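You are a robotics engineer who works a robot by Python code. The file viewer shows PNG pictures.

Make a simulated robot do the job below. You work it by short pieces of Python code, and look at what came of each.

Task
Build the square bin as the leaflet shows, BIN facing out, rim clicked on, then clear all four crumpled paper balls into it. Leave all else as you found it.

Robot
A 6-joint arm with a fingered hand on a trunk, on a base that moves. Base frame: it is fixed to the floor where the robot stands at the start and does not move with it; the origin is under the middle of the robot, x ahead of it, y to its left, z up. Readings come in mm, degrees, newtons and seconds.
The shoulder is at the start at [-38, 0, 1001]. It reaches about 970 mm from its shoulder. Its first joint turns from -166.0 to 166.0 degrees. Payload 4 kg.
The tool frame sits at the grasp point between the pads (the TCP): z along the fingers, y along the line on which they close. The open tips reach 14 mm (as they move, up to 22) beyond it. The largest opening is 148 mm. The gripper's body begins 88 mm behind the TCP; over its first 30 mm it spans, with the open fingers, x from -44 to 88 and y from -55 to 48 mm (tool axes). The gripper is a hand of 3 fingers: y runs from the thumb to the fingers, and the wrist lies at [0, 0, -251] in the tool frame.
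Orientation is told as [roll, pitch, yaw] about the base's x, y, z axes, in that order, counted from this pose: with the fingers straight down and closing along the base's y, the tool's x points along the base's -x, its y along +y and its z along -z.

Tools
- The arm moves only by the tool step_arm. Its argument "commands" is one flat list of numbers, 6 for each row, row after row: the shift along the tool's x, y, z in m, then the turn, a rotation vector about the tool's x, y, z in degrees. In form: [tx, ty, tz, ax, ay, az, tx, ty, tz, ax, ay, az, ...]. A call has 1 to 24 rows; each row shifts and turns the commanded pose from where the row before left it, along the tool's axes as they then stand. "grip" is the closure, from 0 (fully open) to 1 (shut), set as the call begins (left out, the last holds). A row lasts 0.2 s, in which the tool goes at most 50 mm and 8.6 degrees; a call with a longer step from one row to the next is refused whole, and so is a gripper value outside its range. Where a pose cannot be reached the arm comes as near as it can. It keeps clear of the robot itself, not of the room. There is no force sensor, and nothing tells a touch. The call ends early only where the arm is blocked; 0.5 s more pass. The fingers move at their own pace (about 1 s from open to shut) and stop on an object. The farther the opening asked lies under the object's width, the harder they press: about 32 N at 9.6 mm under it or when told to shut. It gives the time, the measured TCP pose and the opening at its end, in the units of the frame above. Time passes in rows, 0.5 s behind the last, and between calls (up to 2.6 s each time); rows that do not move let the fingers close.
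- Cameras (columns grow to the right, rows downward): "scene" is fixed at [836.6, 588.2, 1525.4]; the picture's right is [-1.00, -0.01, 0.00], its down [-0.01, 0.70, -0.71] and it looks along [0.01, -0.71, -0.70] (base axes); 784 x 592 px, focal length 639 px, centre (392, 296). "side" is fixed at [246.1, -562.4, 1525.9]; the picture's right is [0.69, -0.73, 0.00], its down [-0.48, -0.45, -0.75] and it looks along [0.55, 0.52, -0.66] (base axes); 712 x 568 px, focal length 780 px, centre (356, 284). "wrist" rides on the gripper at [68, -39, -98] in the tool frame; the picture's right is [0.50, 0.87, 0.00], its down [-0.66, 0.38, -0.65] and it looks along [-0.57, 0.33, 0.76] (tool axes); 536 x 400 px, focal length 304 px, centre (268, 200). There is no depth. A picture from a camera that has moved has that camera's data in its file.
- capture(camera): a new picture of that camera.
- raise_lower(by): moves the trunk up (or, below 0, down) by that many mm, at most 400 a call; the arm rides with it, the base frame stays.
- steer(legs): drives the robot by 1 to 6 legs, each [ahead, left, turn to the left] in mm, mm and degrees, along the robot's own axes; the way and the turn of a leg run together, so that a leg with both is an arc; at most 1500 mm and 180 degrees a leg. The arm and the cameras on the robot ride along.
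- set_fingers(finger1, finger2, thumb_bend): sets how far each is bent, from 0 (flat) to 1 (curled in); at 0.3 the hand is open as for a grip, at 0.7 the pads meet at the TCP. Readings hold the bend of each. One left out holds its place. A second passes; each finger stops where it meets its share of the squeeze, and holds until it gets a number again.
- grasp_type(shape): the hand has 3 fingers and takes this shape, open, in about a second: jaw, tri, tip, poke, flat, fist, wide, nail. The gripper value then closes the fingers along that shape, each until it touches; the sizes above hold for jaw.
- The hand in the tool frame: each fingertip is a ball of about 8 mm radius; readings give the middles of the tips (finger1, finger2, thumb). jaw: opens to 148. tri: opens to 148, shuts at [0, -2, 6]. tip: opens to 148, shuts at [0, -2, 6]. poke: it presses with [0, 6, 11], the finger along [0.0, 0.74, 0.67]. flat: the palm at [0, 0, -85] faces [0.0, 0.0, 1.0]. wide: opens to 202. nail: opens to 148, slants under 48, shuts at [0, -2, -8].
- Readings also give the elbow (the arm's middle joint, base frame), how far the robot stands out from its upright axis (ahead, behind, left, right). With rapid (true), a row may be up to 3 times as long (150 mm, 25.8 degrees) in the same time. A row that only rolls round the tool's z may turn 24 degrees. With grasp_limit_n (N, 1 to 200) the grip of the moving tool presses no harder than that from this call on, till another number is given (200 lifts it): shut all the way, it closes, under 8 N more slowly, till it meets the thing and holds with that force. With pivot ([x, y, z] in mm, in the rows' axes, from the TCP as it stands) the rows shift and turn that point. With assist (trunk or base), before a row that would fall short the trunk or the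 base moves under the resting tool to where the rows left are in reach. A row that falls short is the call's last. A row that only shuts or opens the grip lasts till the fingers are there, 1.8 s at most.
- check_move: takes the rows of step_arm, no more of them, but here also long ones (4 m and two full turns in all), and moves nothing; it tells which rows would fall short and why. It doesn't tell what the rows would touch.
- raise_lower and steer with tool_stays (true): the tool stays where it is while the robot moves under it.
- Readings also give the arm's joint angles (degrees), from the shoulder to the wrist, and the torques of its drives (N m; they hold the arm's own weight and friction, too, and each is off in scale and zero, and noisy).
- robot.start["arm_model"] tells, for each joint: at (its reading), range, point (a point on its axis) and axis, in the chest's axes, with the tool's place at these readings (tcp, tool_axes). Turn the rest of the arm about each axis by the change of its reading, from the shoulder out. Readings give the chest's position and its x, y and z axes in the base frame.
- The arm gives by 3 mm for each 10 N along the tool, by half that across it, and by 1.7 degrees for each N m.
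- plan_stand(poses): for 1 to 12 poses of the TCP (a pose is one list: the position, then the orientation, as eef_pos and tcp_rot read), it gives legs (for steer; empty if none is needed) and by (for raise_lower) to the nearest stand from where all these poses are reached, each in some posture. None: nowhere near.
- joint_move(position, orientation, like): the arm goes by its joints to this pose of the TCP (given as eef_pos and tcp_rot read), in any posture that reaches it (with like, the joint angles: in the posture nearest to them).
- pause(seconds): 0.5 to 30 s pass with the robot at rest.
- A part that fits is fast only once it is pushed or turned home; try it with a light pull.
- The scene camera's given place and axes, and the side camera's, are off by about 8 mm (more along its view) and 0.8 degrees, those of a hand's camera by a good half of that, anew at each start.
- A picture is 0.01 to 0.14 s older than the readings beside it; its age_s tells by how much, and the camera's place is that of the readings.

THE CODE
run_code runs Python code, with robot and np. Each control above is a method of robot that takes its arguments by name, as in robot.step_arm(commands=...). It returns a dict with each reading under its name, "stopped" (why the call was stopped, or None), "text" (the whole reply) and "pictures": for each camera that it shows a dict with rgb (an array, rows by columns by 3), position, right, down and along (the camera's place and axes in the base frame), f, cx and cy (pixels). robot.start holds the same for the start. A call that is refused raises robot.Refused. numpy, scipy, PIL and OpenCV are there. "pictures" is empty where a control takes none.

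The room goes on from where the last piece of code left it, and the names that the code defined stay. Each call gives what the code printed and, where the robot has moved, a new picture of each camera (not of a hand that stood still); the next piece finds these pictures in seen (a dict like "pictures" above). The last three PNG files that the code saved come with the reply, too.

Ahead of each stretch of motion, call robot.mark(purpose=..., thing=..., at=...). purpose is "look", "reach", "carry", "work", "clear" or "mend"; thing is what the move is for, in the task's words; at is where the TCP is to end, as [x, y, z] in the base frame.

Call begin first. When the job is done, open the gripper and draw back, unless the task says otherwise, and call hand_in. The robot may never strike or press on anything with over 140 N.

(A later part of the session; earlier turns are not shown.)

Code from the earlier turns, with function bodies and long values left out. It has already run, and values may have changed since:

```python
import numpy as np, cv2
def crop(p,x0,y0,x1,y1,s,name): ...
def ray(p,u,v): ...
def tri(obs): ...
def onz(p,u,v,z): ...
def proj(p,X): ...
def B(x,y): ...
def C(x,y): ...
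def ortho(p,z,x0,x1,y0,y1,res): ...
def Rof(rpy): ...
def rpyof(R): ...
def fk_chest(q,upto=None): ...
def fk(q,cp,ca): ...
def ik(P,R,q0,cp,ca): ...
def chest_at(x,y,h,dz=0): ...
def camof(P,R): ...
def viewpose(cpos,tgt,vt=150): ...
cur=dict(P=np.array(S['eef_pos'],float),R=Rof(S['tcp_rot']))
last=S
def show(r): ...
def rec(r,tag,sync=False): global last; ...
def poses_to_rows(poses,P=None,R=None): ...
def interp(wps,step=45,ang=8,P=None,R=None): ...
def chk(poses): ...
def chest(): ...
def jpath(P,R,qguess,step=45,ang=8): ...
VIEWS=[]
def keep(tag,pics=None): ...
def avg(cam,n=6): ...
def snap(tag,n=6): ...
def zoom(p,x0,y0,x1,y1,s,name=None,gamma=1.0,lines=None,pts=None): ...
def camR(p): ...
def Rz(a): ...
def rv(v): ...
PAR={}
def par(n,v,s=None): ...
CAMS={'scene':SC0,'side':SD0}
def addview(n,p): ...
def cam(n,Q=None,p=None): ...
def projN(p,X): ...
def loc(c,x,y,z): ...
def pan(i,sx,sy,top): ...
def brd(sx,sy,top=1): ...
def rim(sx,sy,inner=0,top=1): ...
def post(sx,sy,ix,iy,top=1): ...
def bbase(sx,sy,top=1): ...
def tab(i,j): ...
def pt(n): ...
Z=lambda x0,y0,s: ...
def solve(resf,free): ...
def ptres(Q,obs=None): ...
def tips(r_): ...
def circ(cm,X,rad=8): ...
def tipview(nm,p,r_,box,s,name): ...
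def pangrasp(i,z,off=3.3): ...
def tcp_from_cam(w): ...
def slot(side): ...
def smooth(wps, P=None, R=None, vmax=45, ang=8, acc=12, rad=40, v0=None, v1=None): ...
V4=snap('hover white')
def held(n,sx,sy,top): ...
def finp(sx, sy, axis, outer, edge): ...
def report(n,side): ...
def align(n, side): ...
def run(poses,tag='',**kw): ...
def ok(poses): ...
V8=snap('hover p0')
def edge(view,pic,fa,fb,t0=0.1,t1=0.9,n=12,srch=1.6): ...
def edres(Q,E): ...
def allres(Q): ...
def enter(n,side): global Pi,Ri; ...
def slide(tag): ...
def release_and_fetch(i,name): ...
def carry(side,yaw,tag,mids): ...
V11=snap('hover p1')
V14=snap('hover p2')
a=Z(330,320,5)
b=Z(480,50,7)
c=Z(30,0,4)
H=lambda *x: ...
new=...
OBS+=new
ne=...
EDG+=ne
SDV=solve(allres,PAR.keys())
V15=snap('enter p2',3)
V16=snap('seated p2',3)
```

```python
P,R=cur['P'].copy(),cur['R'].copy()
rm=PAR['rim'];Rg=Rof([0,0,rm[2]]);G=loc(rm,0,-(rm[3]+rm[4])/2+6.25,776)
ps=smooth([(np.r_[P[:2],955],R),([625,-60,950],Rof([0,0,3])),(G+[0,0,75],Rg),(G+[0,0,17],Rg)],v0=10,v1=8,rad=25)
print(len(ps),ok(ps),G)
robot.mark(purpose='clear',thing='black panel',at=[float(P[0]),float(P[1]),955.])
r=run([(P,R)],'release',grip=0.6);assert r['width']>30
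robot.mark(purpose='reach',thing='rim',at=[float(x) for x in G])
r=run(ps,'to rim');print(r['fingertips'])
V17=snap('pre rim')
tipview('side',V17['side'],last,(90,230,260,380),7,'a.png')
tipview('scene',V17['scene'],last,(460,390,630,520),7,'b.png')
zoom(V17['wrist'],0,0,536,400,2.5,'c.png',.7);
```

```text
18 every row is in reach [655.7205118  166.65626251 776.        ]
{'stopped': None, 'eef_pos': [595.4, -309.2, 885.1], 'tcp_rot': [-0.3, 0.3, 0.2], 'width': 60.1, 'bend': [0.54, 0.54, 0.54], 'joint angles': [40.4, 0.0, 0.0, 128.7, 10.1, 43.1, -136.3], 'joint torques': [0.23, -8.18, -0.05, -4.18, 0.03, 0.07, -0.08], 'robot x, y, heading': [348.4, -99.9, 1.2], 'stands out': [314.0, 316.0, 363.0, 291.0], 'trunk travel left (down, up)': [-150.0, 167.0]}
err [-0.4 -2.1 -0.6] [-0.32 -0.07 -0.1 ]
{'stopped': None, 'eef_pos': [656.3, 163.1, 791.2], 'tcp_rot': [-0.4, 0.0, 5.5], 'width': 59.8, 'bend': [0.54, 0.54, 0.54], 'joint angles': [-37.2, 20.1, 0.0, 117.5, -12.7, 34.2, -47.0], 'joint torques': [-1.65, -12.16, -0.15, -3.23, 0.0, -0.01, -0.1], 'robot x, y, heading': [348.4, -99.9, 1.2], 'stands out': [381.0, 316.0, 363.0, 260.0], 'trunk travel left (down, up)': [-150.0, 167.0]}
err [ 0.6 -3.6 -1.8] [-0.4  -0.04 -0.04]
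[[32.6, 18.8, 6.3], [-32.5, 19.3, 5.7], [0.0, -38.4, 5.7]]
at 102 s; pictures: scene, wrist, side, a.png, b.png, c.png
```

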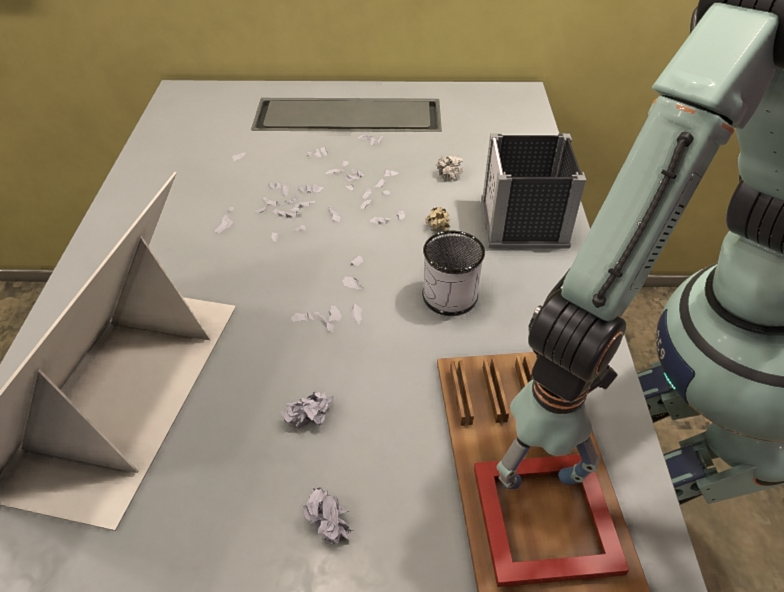

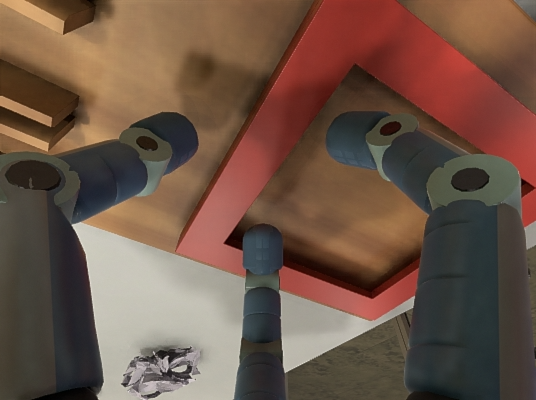

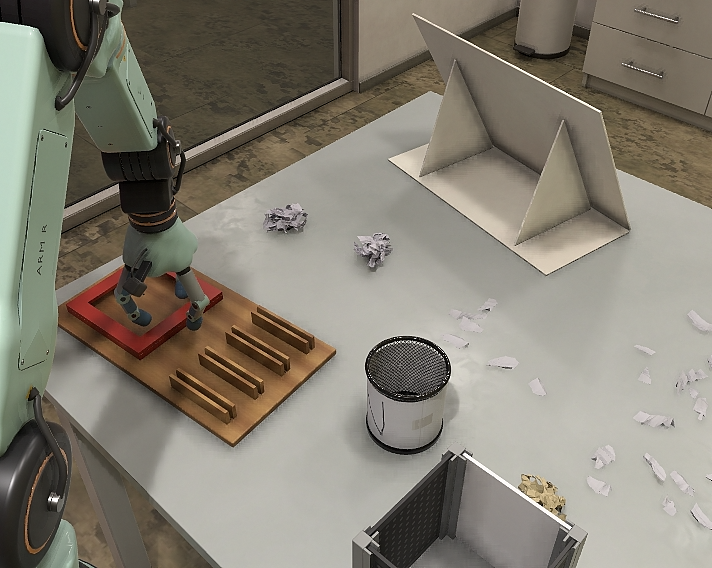

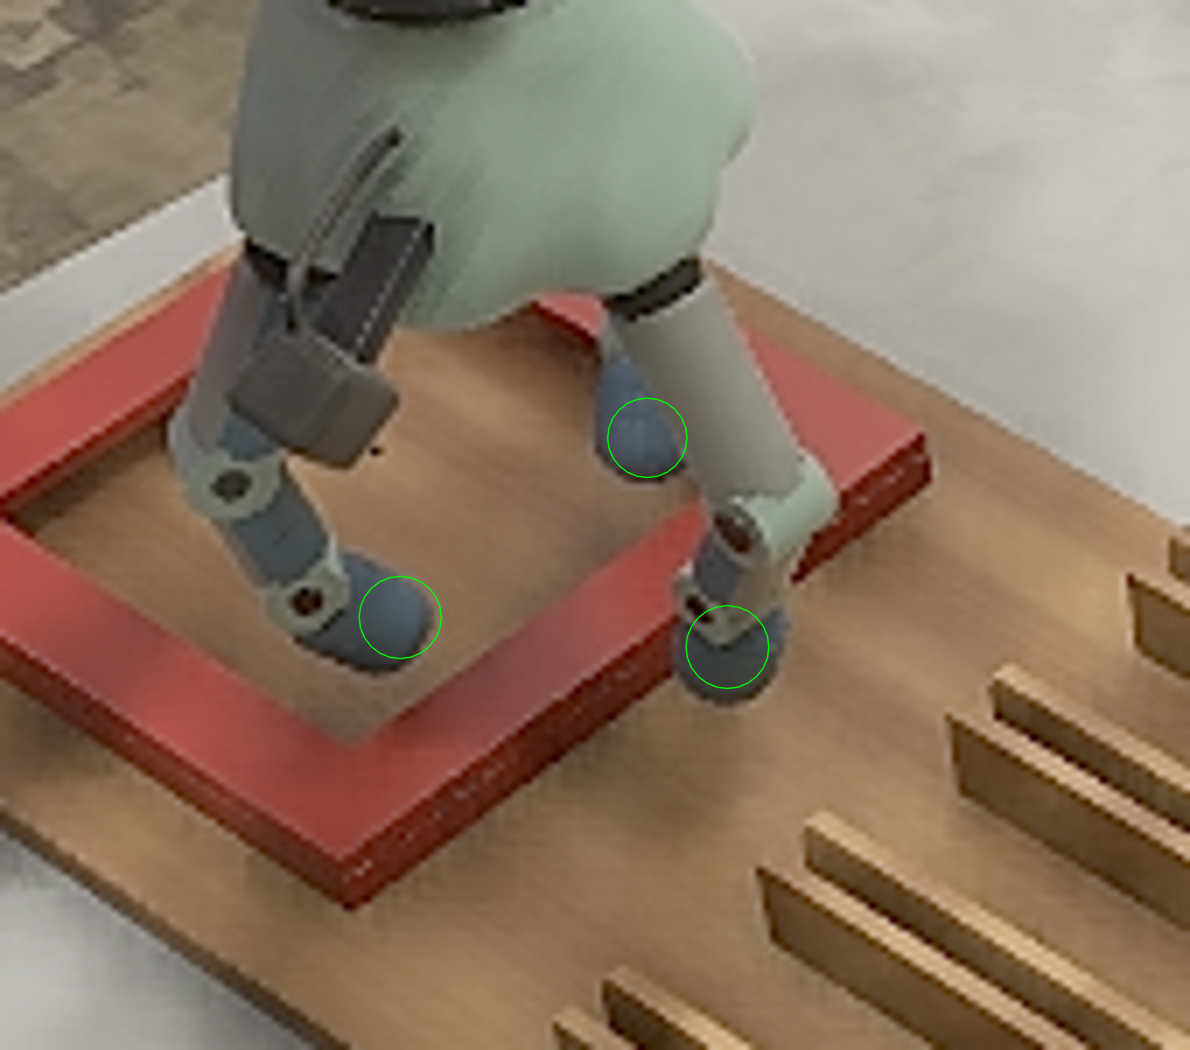

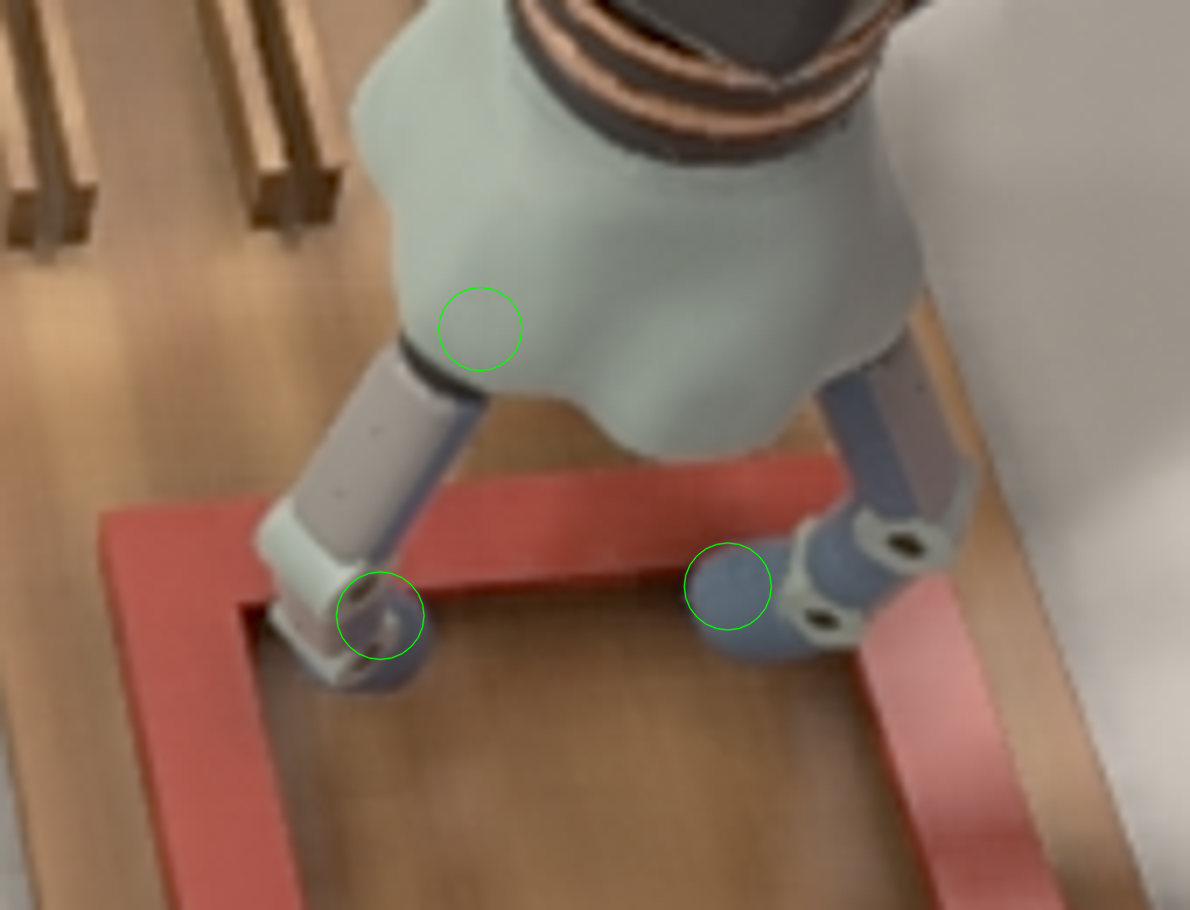

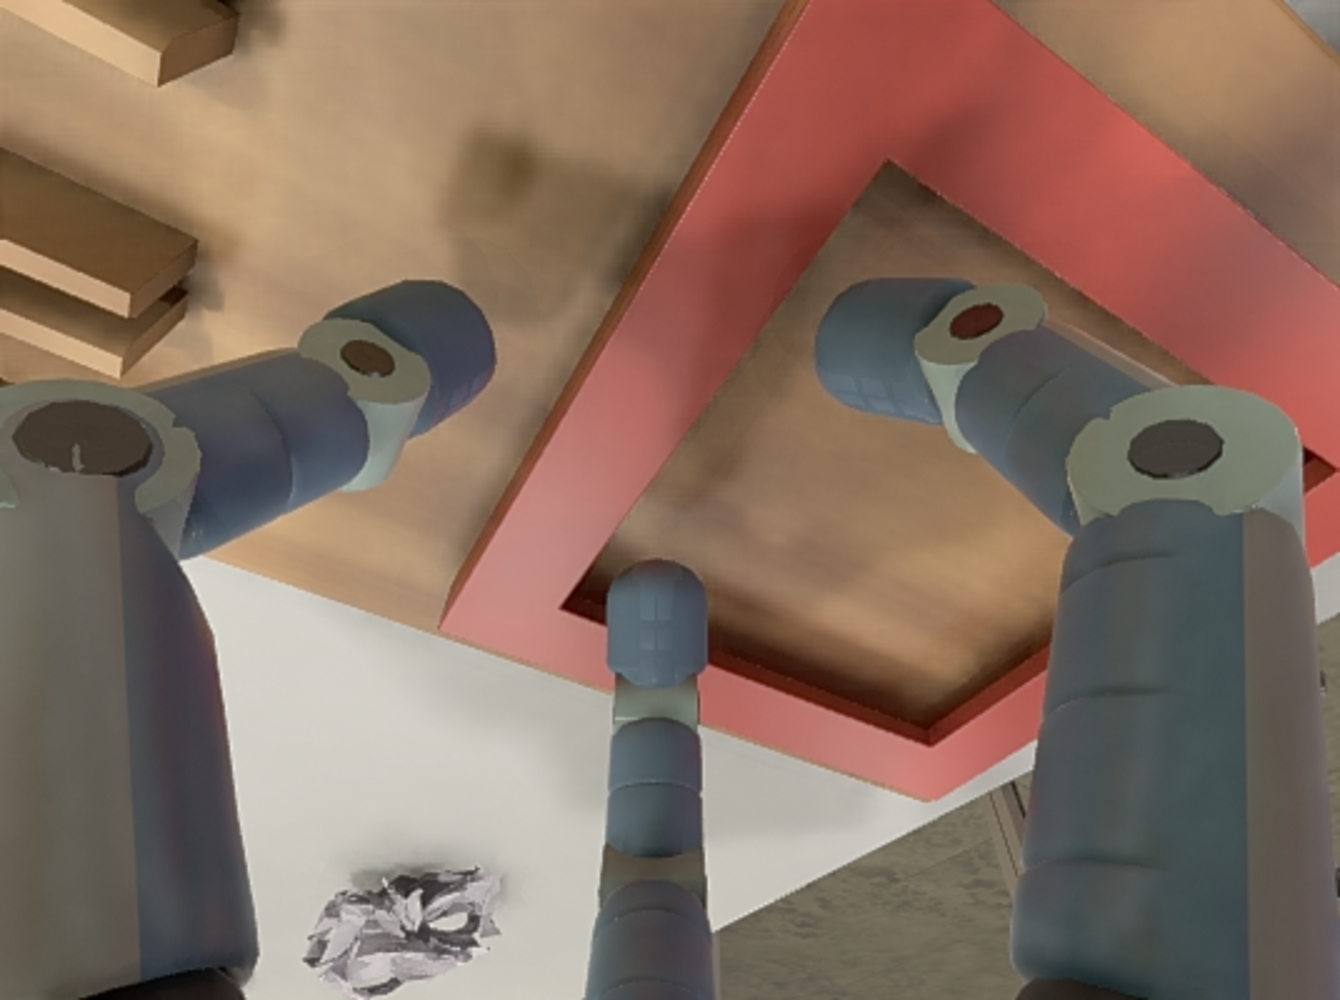

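```python
addview('w17',V17['wrist']);c=Z(0,0,2.5);a=Z(55,240,8)
new=[('w17',rim(-1,-1,1),c(887,159)),('w17',rim(1,-1,1),c(559,607)),('w17',rim(1,1,1),c(931,746)),('w17',rim(-1,1,1),c(1336,469)),('w17',rim(1,-1),c(439,627)),('w17',rim(1,1),c(933,801)),('side',rim(1,-1),a(1338,413)),('side',rim(1,-1,1),a(1169,427)),('side',rim(1,-1,0,0),a(1348,466))]
OBS+=new;SDV=solve(allres,PAR.keys())
for n in ['mount','rim','board','bin','v_w17']: print(n,PAR[n].round(2),SDV[n].round(2))
print(ptres(PAR,new).round(1).reshape(-1,2).T)
def tcp_est(n,r_):
    w=CAMS[n];M=camR(w);d=PAR['v_'+n];pc,Rc=tcp_from_cam(w)
    pf,Rf,_=fk(r_['joint angles'],np.array(r_['chest position']),r_['chest axes'])
    return pc.round(1),(pc+M@d[:3]).round(1),r_['eef_pos'],pf.round(1)
print(tcp_est('w17',last),cur['P'])
for v,n in ((V4,'w4'),(V8,'w8'),(V11,'w11'),(V14,'w14')):
    vv=[x for x in VIEWS if x['pics']['wrist'] is v['wrist']][0];print(tcp_est(n,vv['r']),vv['cmd'][0].round(1))
```

```text
mount [ 1.86  0.07  0.08  0.3   0.13 -0.13] [0.43 1.81 2.08 0.06 0.06 0.06]
rim [649.72 227.48   5.45  77.4   56.08 773.88] [0.55 0.66 0.09 0.16 0.15 2.77]
board [656.52 140.61   5.66  99.34 183.07 760.87] [0.58 0.73 0.1  0.31 0.43 2.76]
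bin [ 593.24 -375.3     0.04   73.07   12.47  903.71   75.18  763.84] [0.45 0.43 0.07 0.13 0.07 2.76 0.36 2.83]
v_w17 [-0.62 -1.53  0.66  0.08  0.01 -0.1 ] [0.58 0.52 0.59 0.08 0.08 0.07]
[[-0.2  0.3 -0.2 -0.  -0.2  0.6  0.2  0.1 -0.1]
 [-0.1 -0.3  0.1  0.   0.3 -0.3 -0.  -0.   0.1]]
(array([655.3, 166.1, 793.6]), array([655.1, 165.2, 792.1]), [656.3, 163.1, 791.2], array([655.9, 163.4, 790.1])) [655.7205118  166.65626251 793.        ]
(array([ 665.8, -376.1, 1044.5]), array([ 666.9, -376.5, 1043.8]), [665.9, -377.0, 1042.6], array([ 666.4, -377.9, 1042.8])) [ 665.6 -377.2 1044. ]
(array([ 594.1, -440.4, 1043. ]), array([ 594.5, -441.1, 1043.2]), [593.7, -441.9, 1041.3], array([ 593.8, -443.6, 1041. ])) [ 594.2 -442.  1043. ]
(array([ 529.1, -374.9, 1041.5]), array([ 529.8, -374.6, 1043.4]), [529.3, -375.5, 1040.3], array([ 528.7, -376.6, 1040.8])) [ 528.9 -376.  1043. ]
(array([ 594.3, -306.7, 1044.6]), array([ 593.2, -306.3, 1044.5]), [593.3, -307.6, 1042.4], array([ 592.9, -308.6, 1042.2])) [ 593.1 -306.8 1043. ]
at 102 s; pictures: none, as the robot has not moved
```

```python
cur['P']=np.array([655.4,164.9,792.0]);cur['R']=rv([-0.3,0,0])@cur['R']
rm=PAR['rim'];Rg=Rof([0,0,rm[2]]);G=loc(rm,0,-(rm[3]+rm[4])/2+6.25,776.5)
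r=run([(G+[0,0,7],Rg),(G+[0,0,2],Rg),(G,Rg)],'down rim')
r=run([(G,Rg)],'grip rim',grip=1.0);print(r['fingertips'])
```

```text
{'stopped': None, 'eef_pos': [655.9, 168.0, 775.7], 'tcp_rot': [0.2, 0.0, 5.6], 'width': 59.8, 'bend': [0.54, 0.54, 0.54], 'joint angles': [-37.0, 22.0, 0.0, 117.6, -12.7, 31.9, -47.0], 'joint torques': [-1.62, -12.1, -0.16, -3.23, -0.01, -0.11, -0.05], 'robot x, y, heading': [348.4, -99.9, 1.2], 'stands out': [382.0, 316.0, 363.0, 260.0], 'trunk travel left (down, up)': [-150.0, 167.0]}
err [ 0.4  0.7 -0.8] [0.2  0.02 0.15]
{'stopped': None, 'eef_pos': [656.0, 167.9, 775.5], 'tcp_rot': [0.1, 0.0, 5.5], 'width': 28.8, 'bend': [0.71, 0.71, 0.62], 'joint angles': [-37.0, 22.0, 0.0, 117.6, -12.7, 31.9, -46.9], 'joint torques': [-2.13, -11.69, -0.53, -4.18, -0.06, 0.13, 0.0], 'robot x, y, heading': [348.4, -99.9, 1.2], 'stands out': [376.0, 316.0, 363.0, 260.0], 'trunk travel left (down, up)': [-150.0, 167.0]}
err [ 0.5  0.6 -1. ] [0.1  0.01 0.05]
[[7.1, 9.3, 0.4], [-6.7, 8.8, -0.4], [0.2, -21.9, 4.9]]
at 105 s; pictures: scene, wrist, side
```

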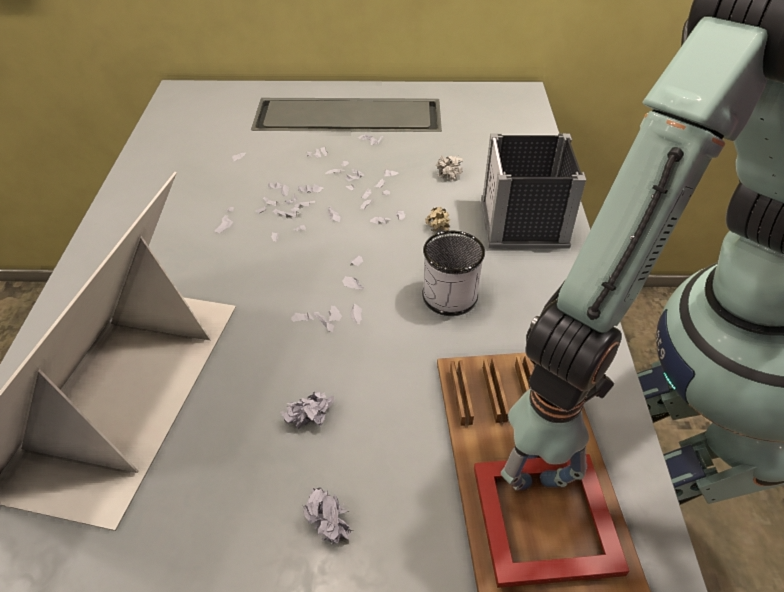

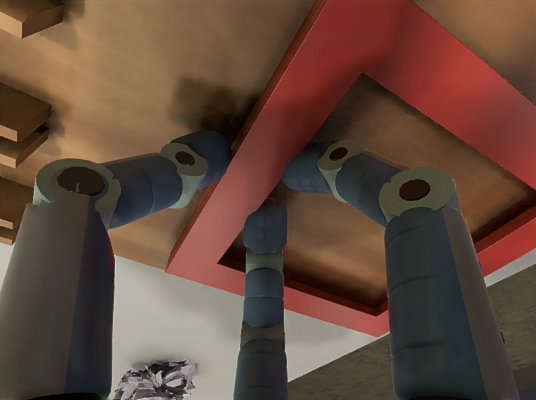

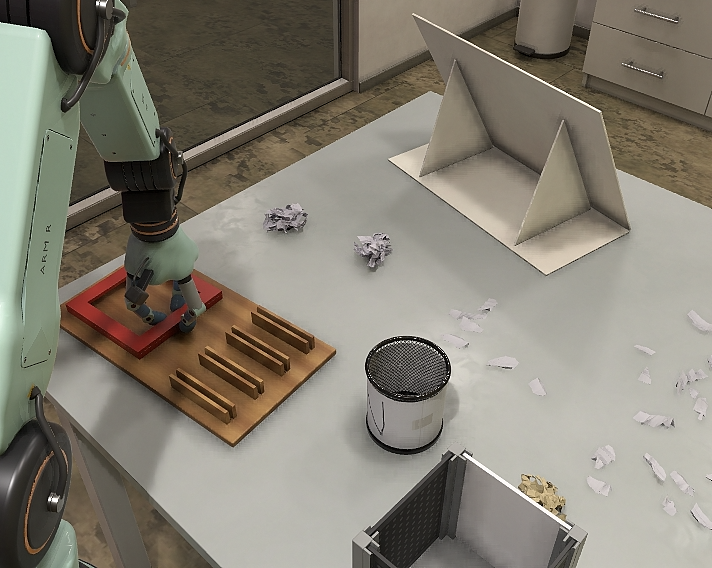

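```python
V18=snap('grip rim')
def rimh(n,sx,sy,inner=0,top=1):
    def f(Q):
        c=Q[n];h=Q['rim'][3+inner]
        return c[:3]+rv([c[3],c[4],0])@Rz(c[5])@np.array([sx*h,sy*h,0 if top else -(Q['rim'][5]-Q['board'][5])])
    return f
def rimlines(n,cm,col=(0,255,0)):
    L=[];cs=[(1,1),(1,-1),(-1,-1),(-1,1),(1,1)]
    for inner in (0,1):
        for i in range(4): L.append((proj(cm,rimh(n,*cs[i],inner)(PAR)),proj(cm,rimh(n,*cs[i+1],inner)(PAR)),col))
    return L
rm=PAR['rim'];par('r18',[rm[0],rm[1],rm[5],0,0,rm[2]],50)
zoom(V18['side'],55,240,235,370,8,'a.png',.6,lines=rimlines('r18',cam('side')))
zoom(V18['scene'],465,430,640,592,7,'b.png',.6,lines=rimlines('r18',cam('scene')))
zoom(V18['wrist'],130,0,536,360,3.3,'c.png',.6);
print(robot.check_move(commands=[0]*6)['text'])
```

```text
every row is in reach
fingertips at the last pose, as now bent (base frame): [[648.0, 175.0, 775.0], [662.0, 176.0, 775.0], [658.0, 145.0, 770.0]]
at 105 s; pictures: scene, wrist, side, a.png, b.png, c.png
```

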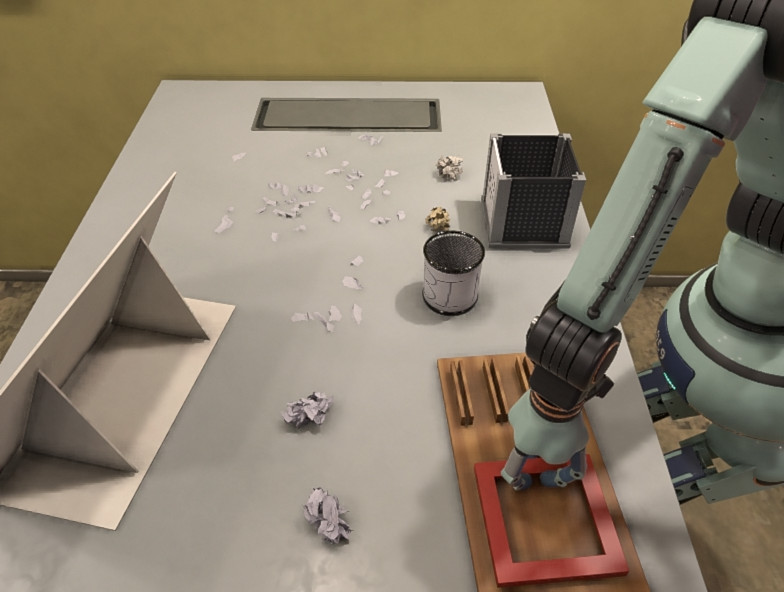

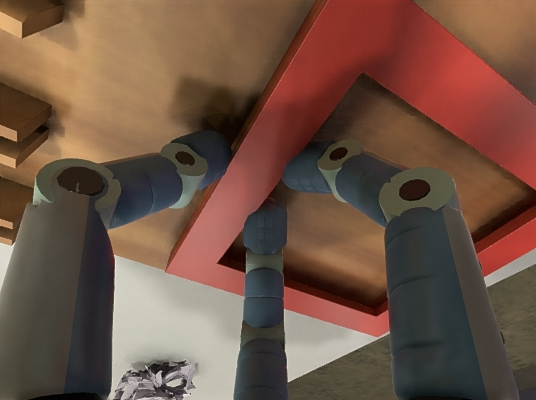

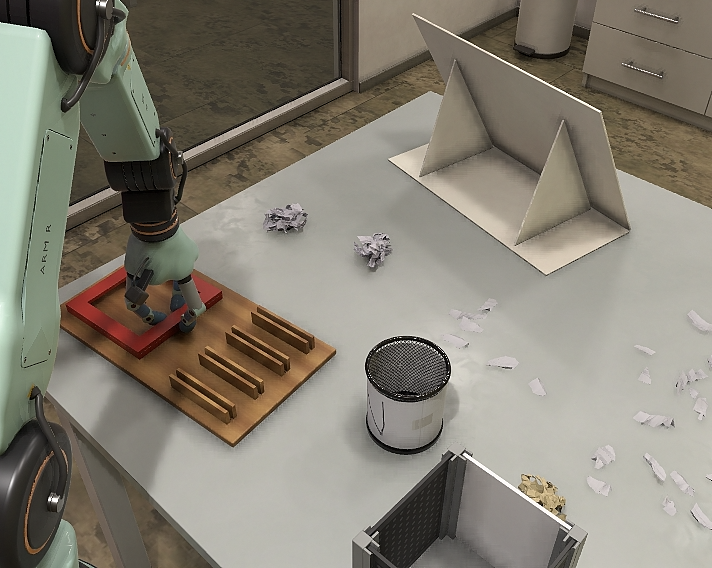

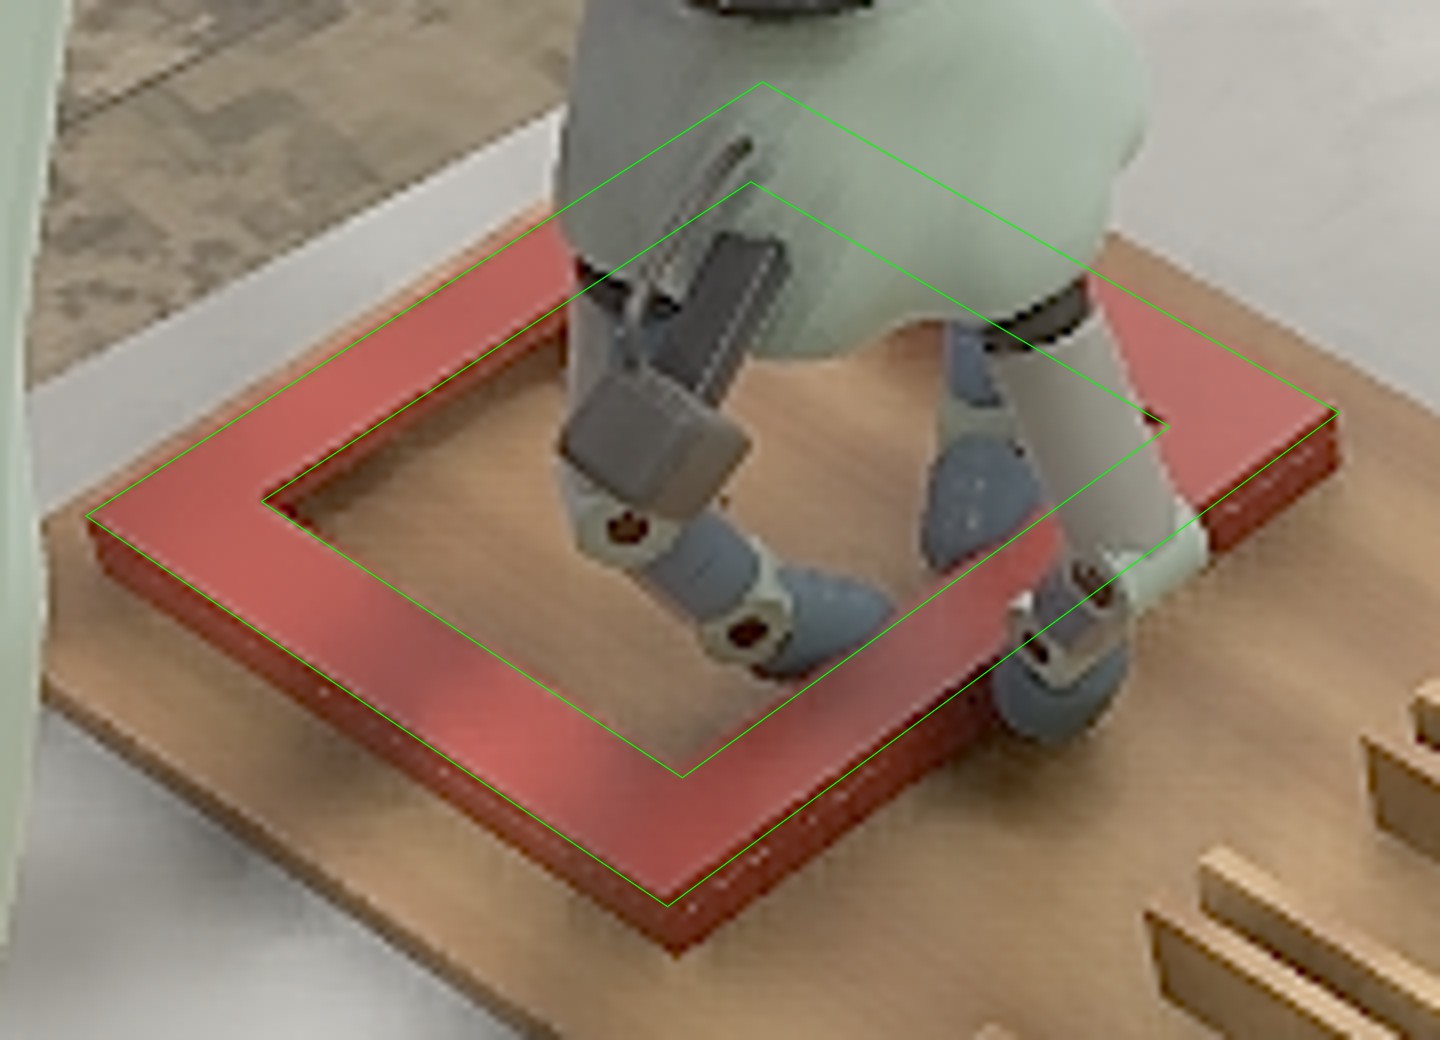

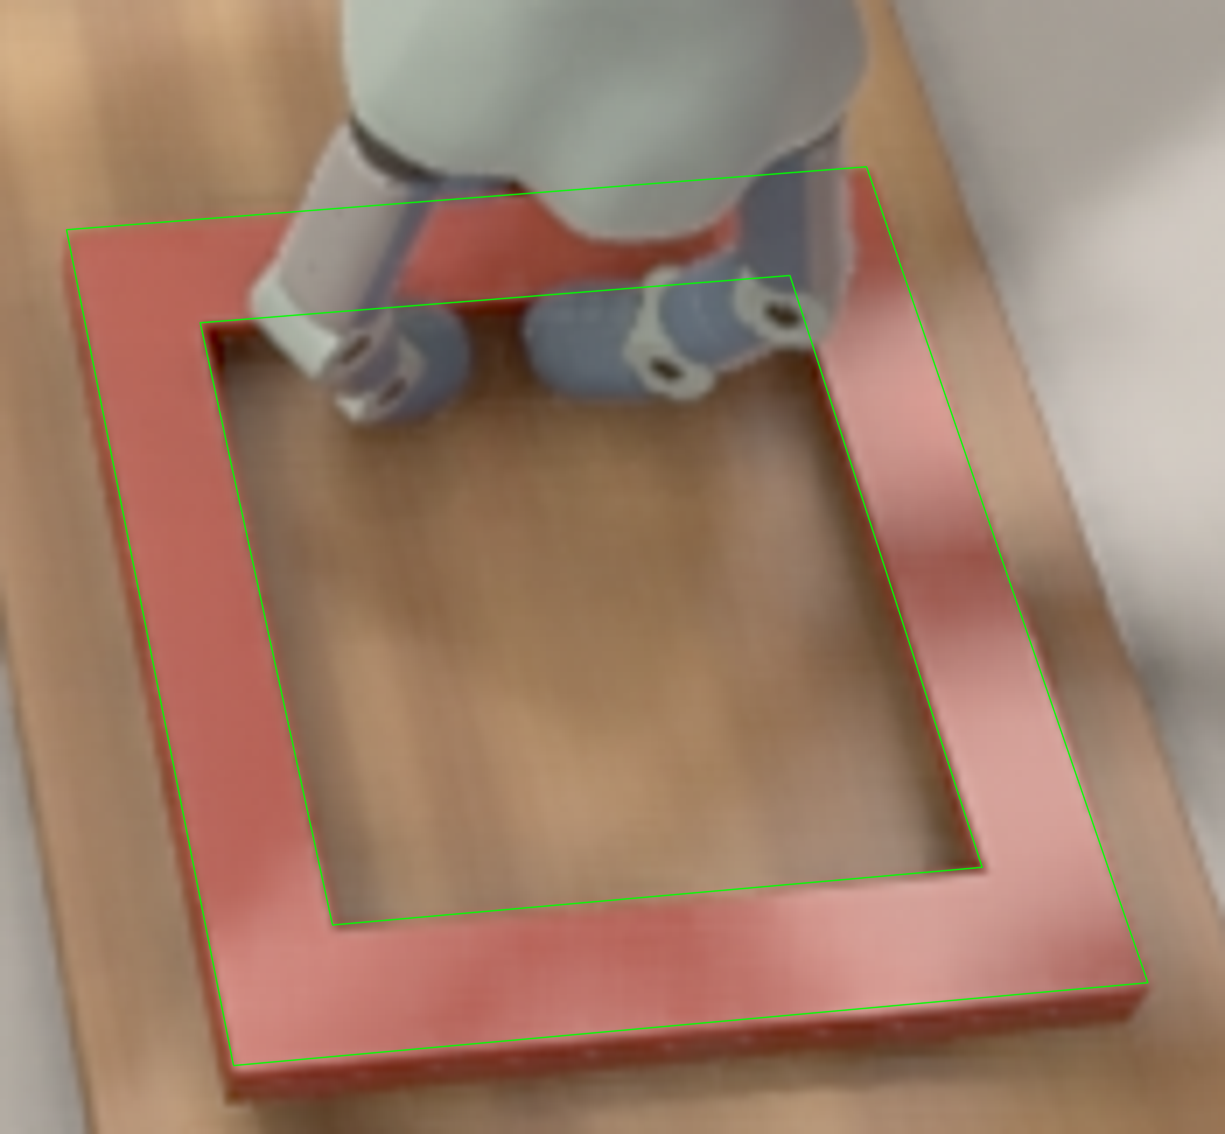

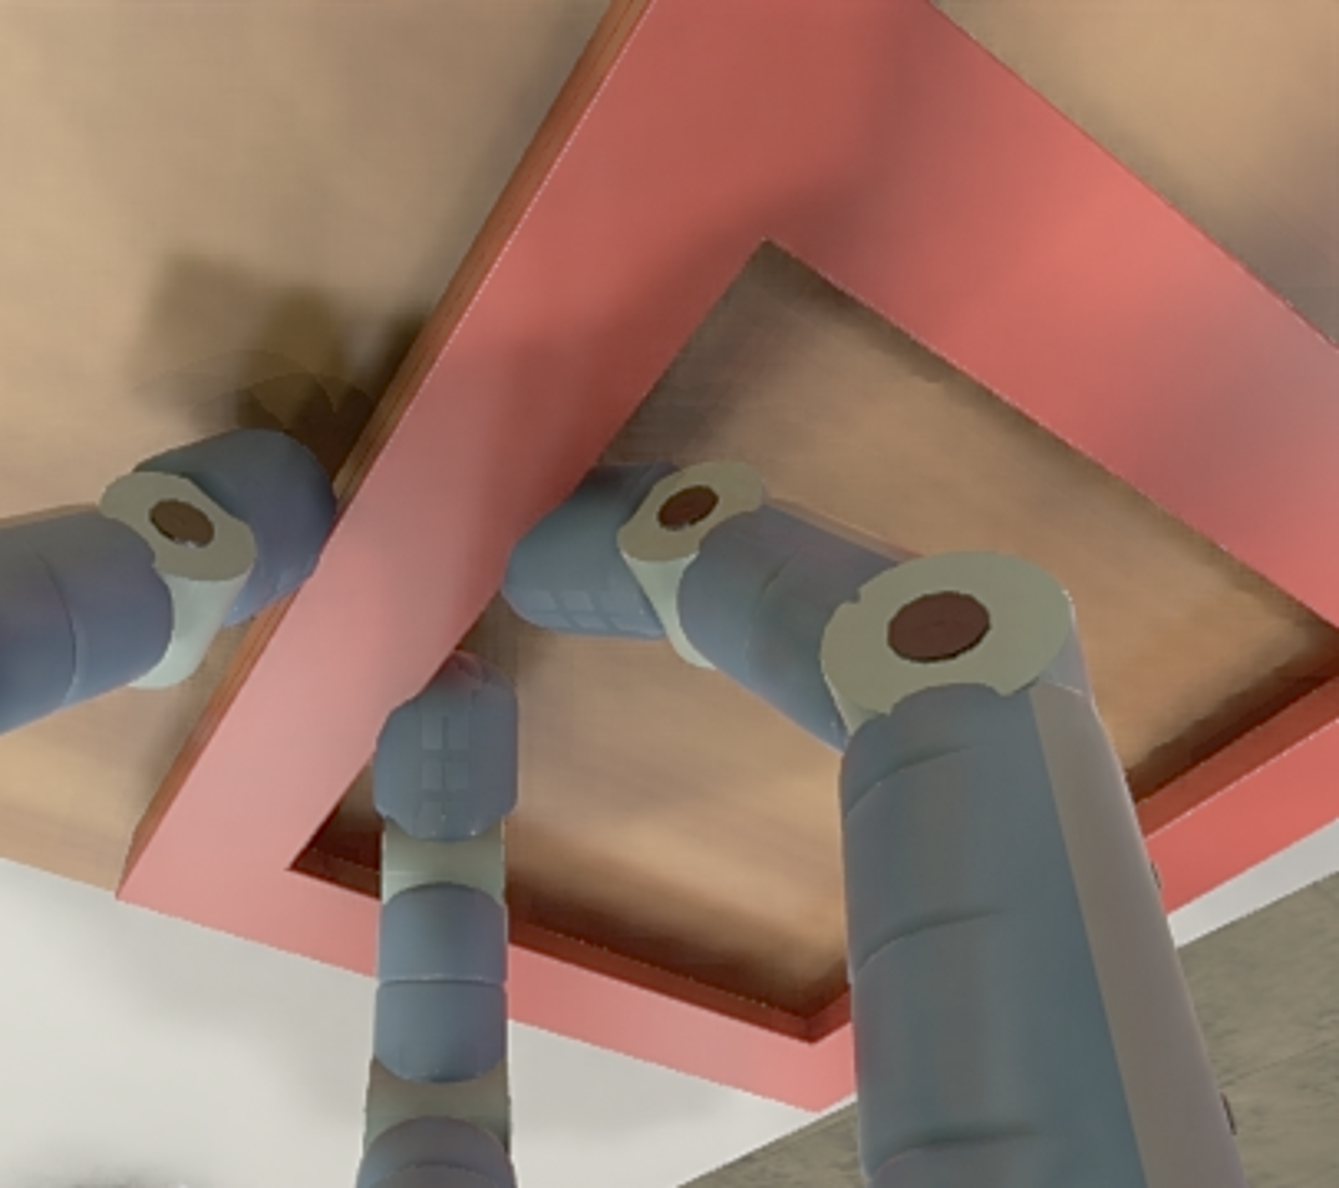

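```python
robot.mark(purpose='carry',thing='rim',at=[593.,-436.,912.])
P,R=cur['P'].copy(),cur['R'].copy()
r=run([(P+[0,0,d],R) for d in (3,8,15,22)],'lift rim');print(r['fingertips'])
V19=snap('lift rim',3)
par('r19',PAR['r18']+[0,0,22,0,0,0],50)
zoom(V19['side'],55,230,235,370,7,'a.png',.6,lines=rimlines('r19',cam('side')))
zoom(V19['scene'],465,430,645,592,6,'b.png',.6,lines=rimlines('r19',cam('scene')));
```

```text
{'stopped': None, 'eef_pos': [654.9, 164.8, 797.8], 'tcp_rot': [0.1, 0.0, 5.5], 'width': 27.6, 'bend': [0.72, 0.72, 0.62], 'joint angles': [-37.4, 19.2, 0.0, 117.4, -11.9, 34.9, -47.5], 'joint torques': [-1.31, -12.1, -0.09, -3.23, -0.04, 0.13, -0.14], 'robot x, y, heading': [348.4, -99.9, 1.2], 'stands out': [376.0, 316.0, 363.0, 260.0], 'trunk travel left (down, up)': [-150.0, 167.0]}
err [-0.6 -2.5 -0.7] [0.1  0.01 0.05]
[[4.7, 8.3, -1.0], [-4.3, 8.6, 0.1], [0.2, -21.9, 4.9]]
at 106 s; pictures: scene, wrist, side, a.png, b.png
```

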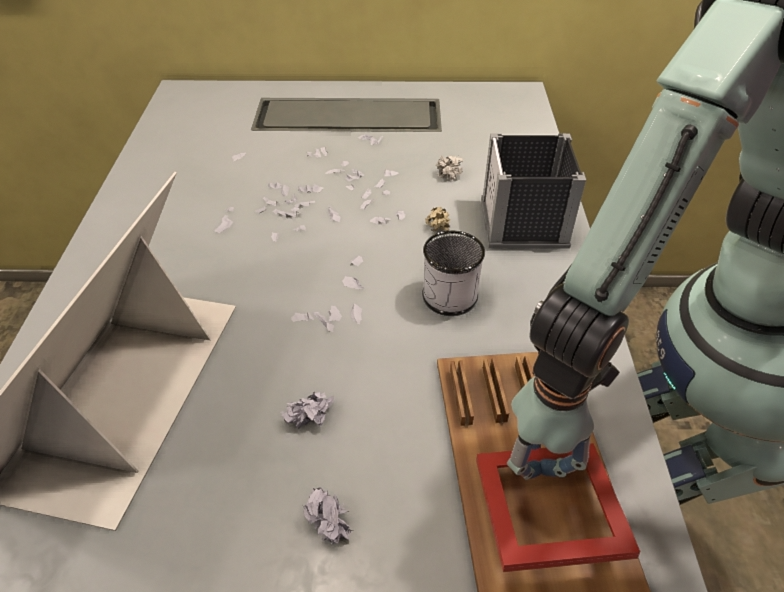

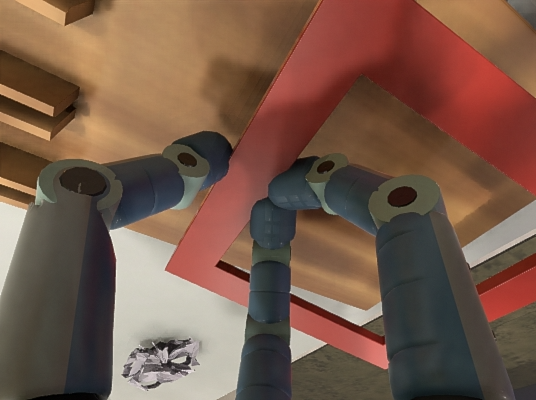

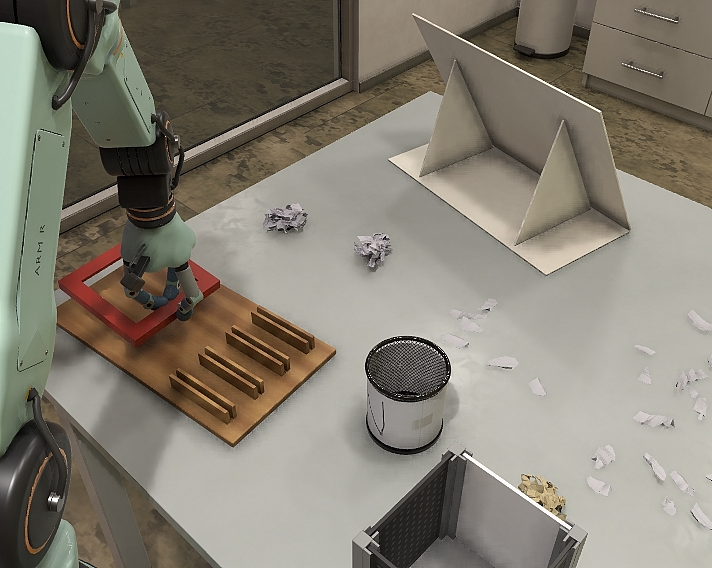

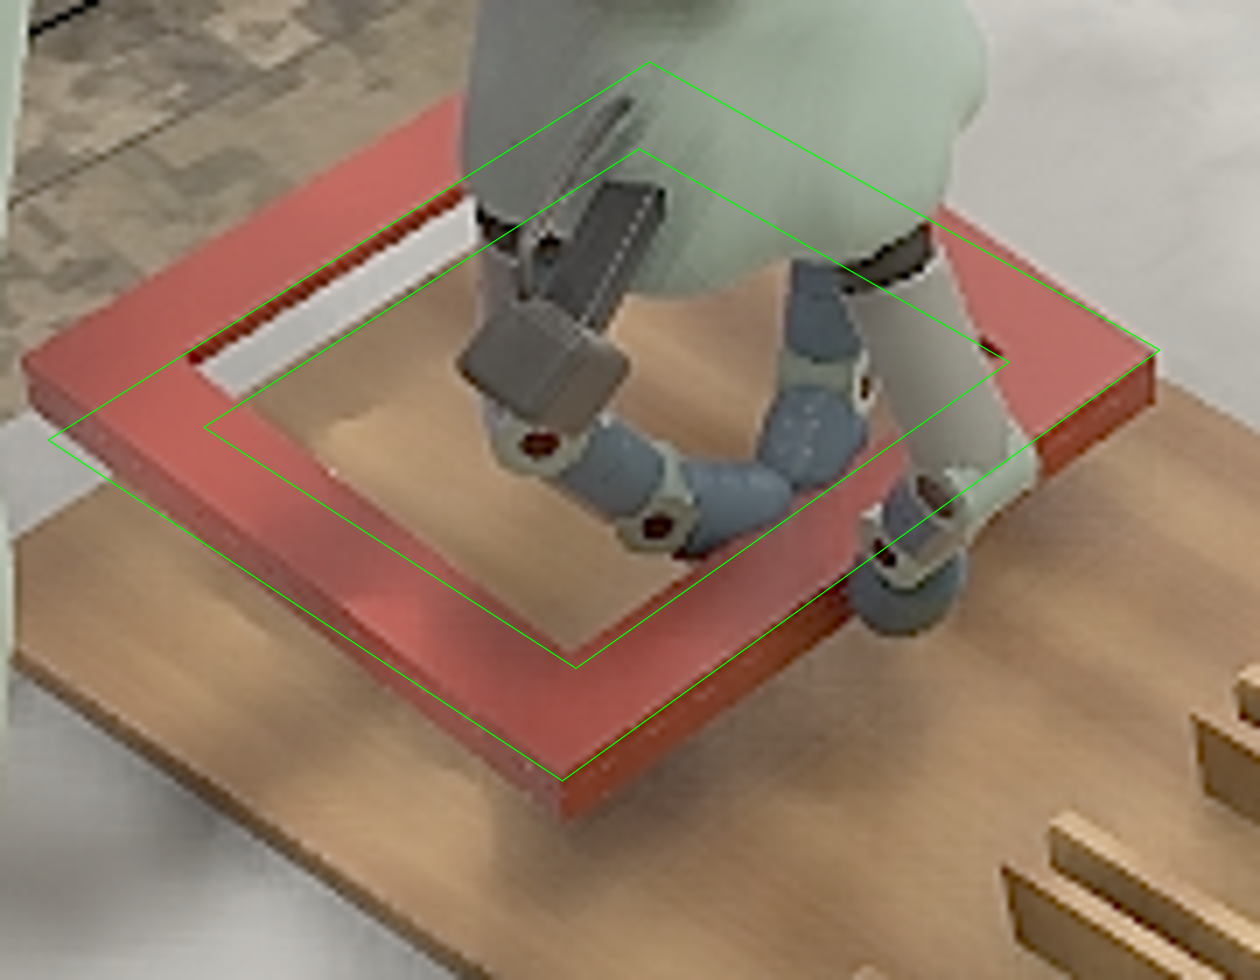

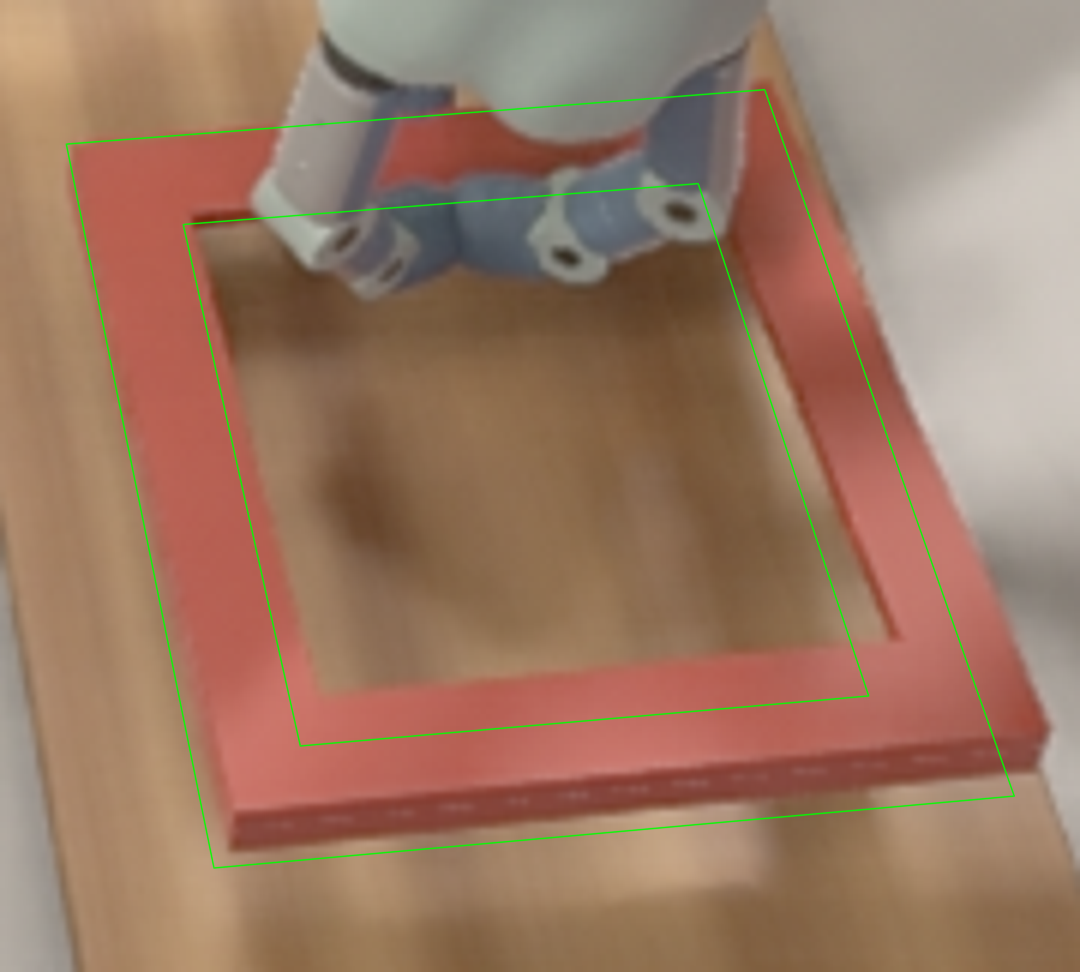

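```python
V20=snap('lift rim b',6)
for k in ['wrist','side','scene']:
    A=np.asarray(V19[k]['rgb']);B2=np.asarray(V20[k]['rgb'])
    m=lambda I:((I[...,0]>1.6*I[...,1])&(I[...,0]>60))
    print(k,m(A).sum(),m(B2).sum(),(m(A)^m(B2)).sum())
zoom(V20['side'],55,230,235,370,7,'a.png',.6)
zoom(V20['scene'],465,430,645,592,6,'b.png',.6)
zoom(V20['wrist'],130,0,536,400,3,'c.png',.6);
```

```text
wrist 43208 43288 426
side 4738 4740 142
scene 9937 9938 357
at 106 s; pictures: a.png, b.png, c.png
```

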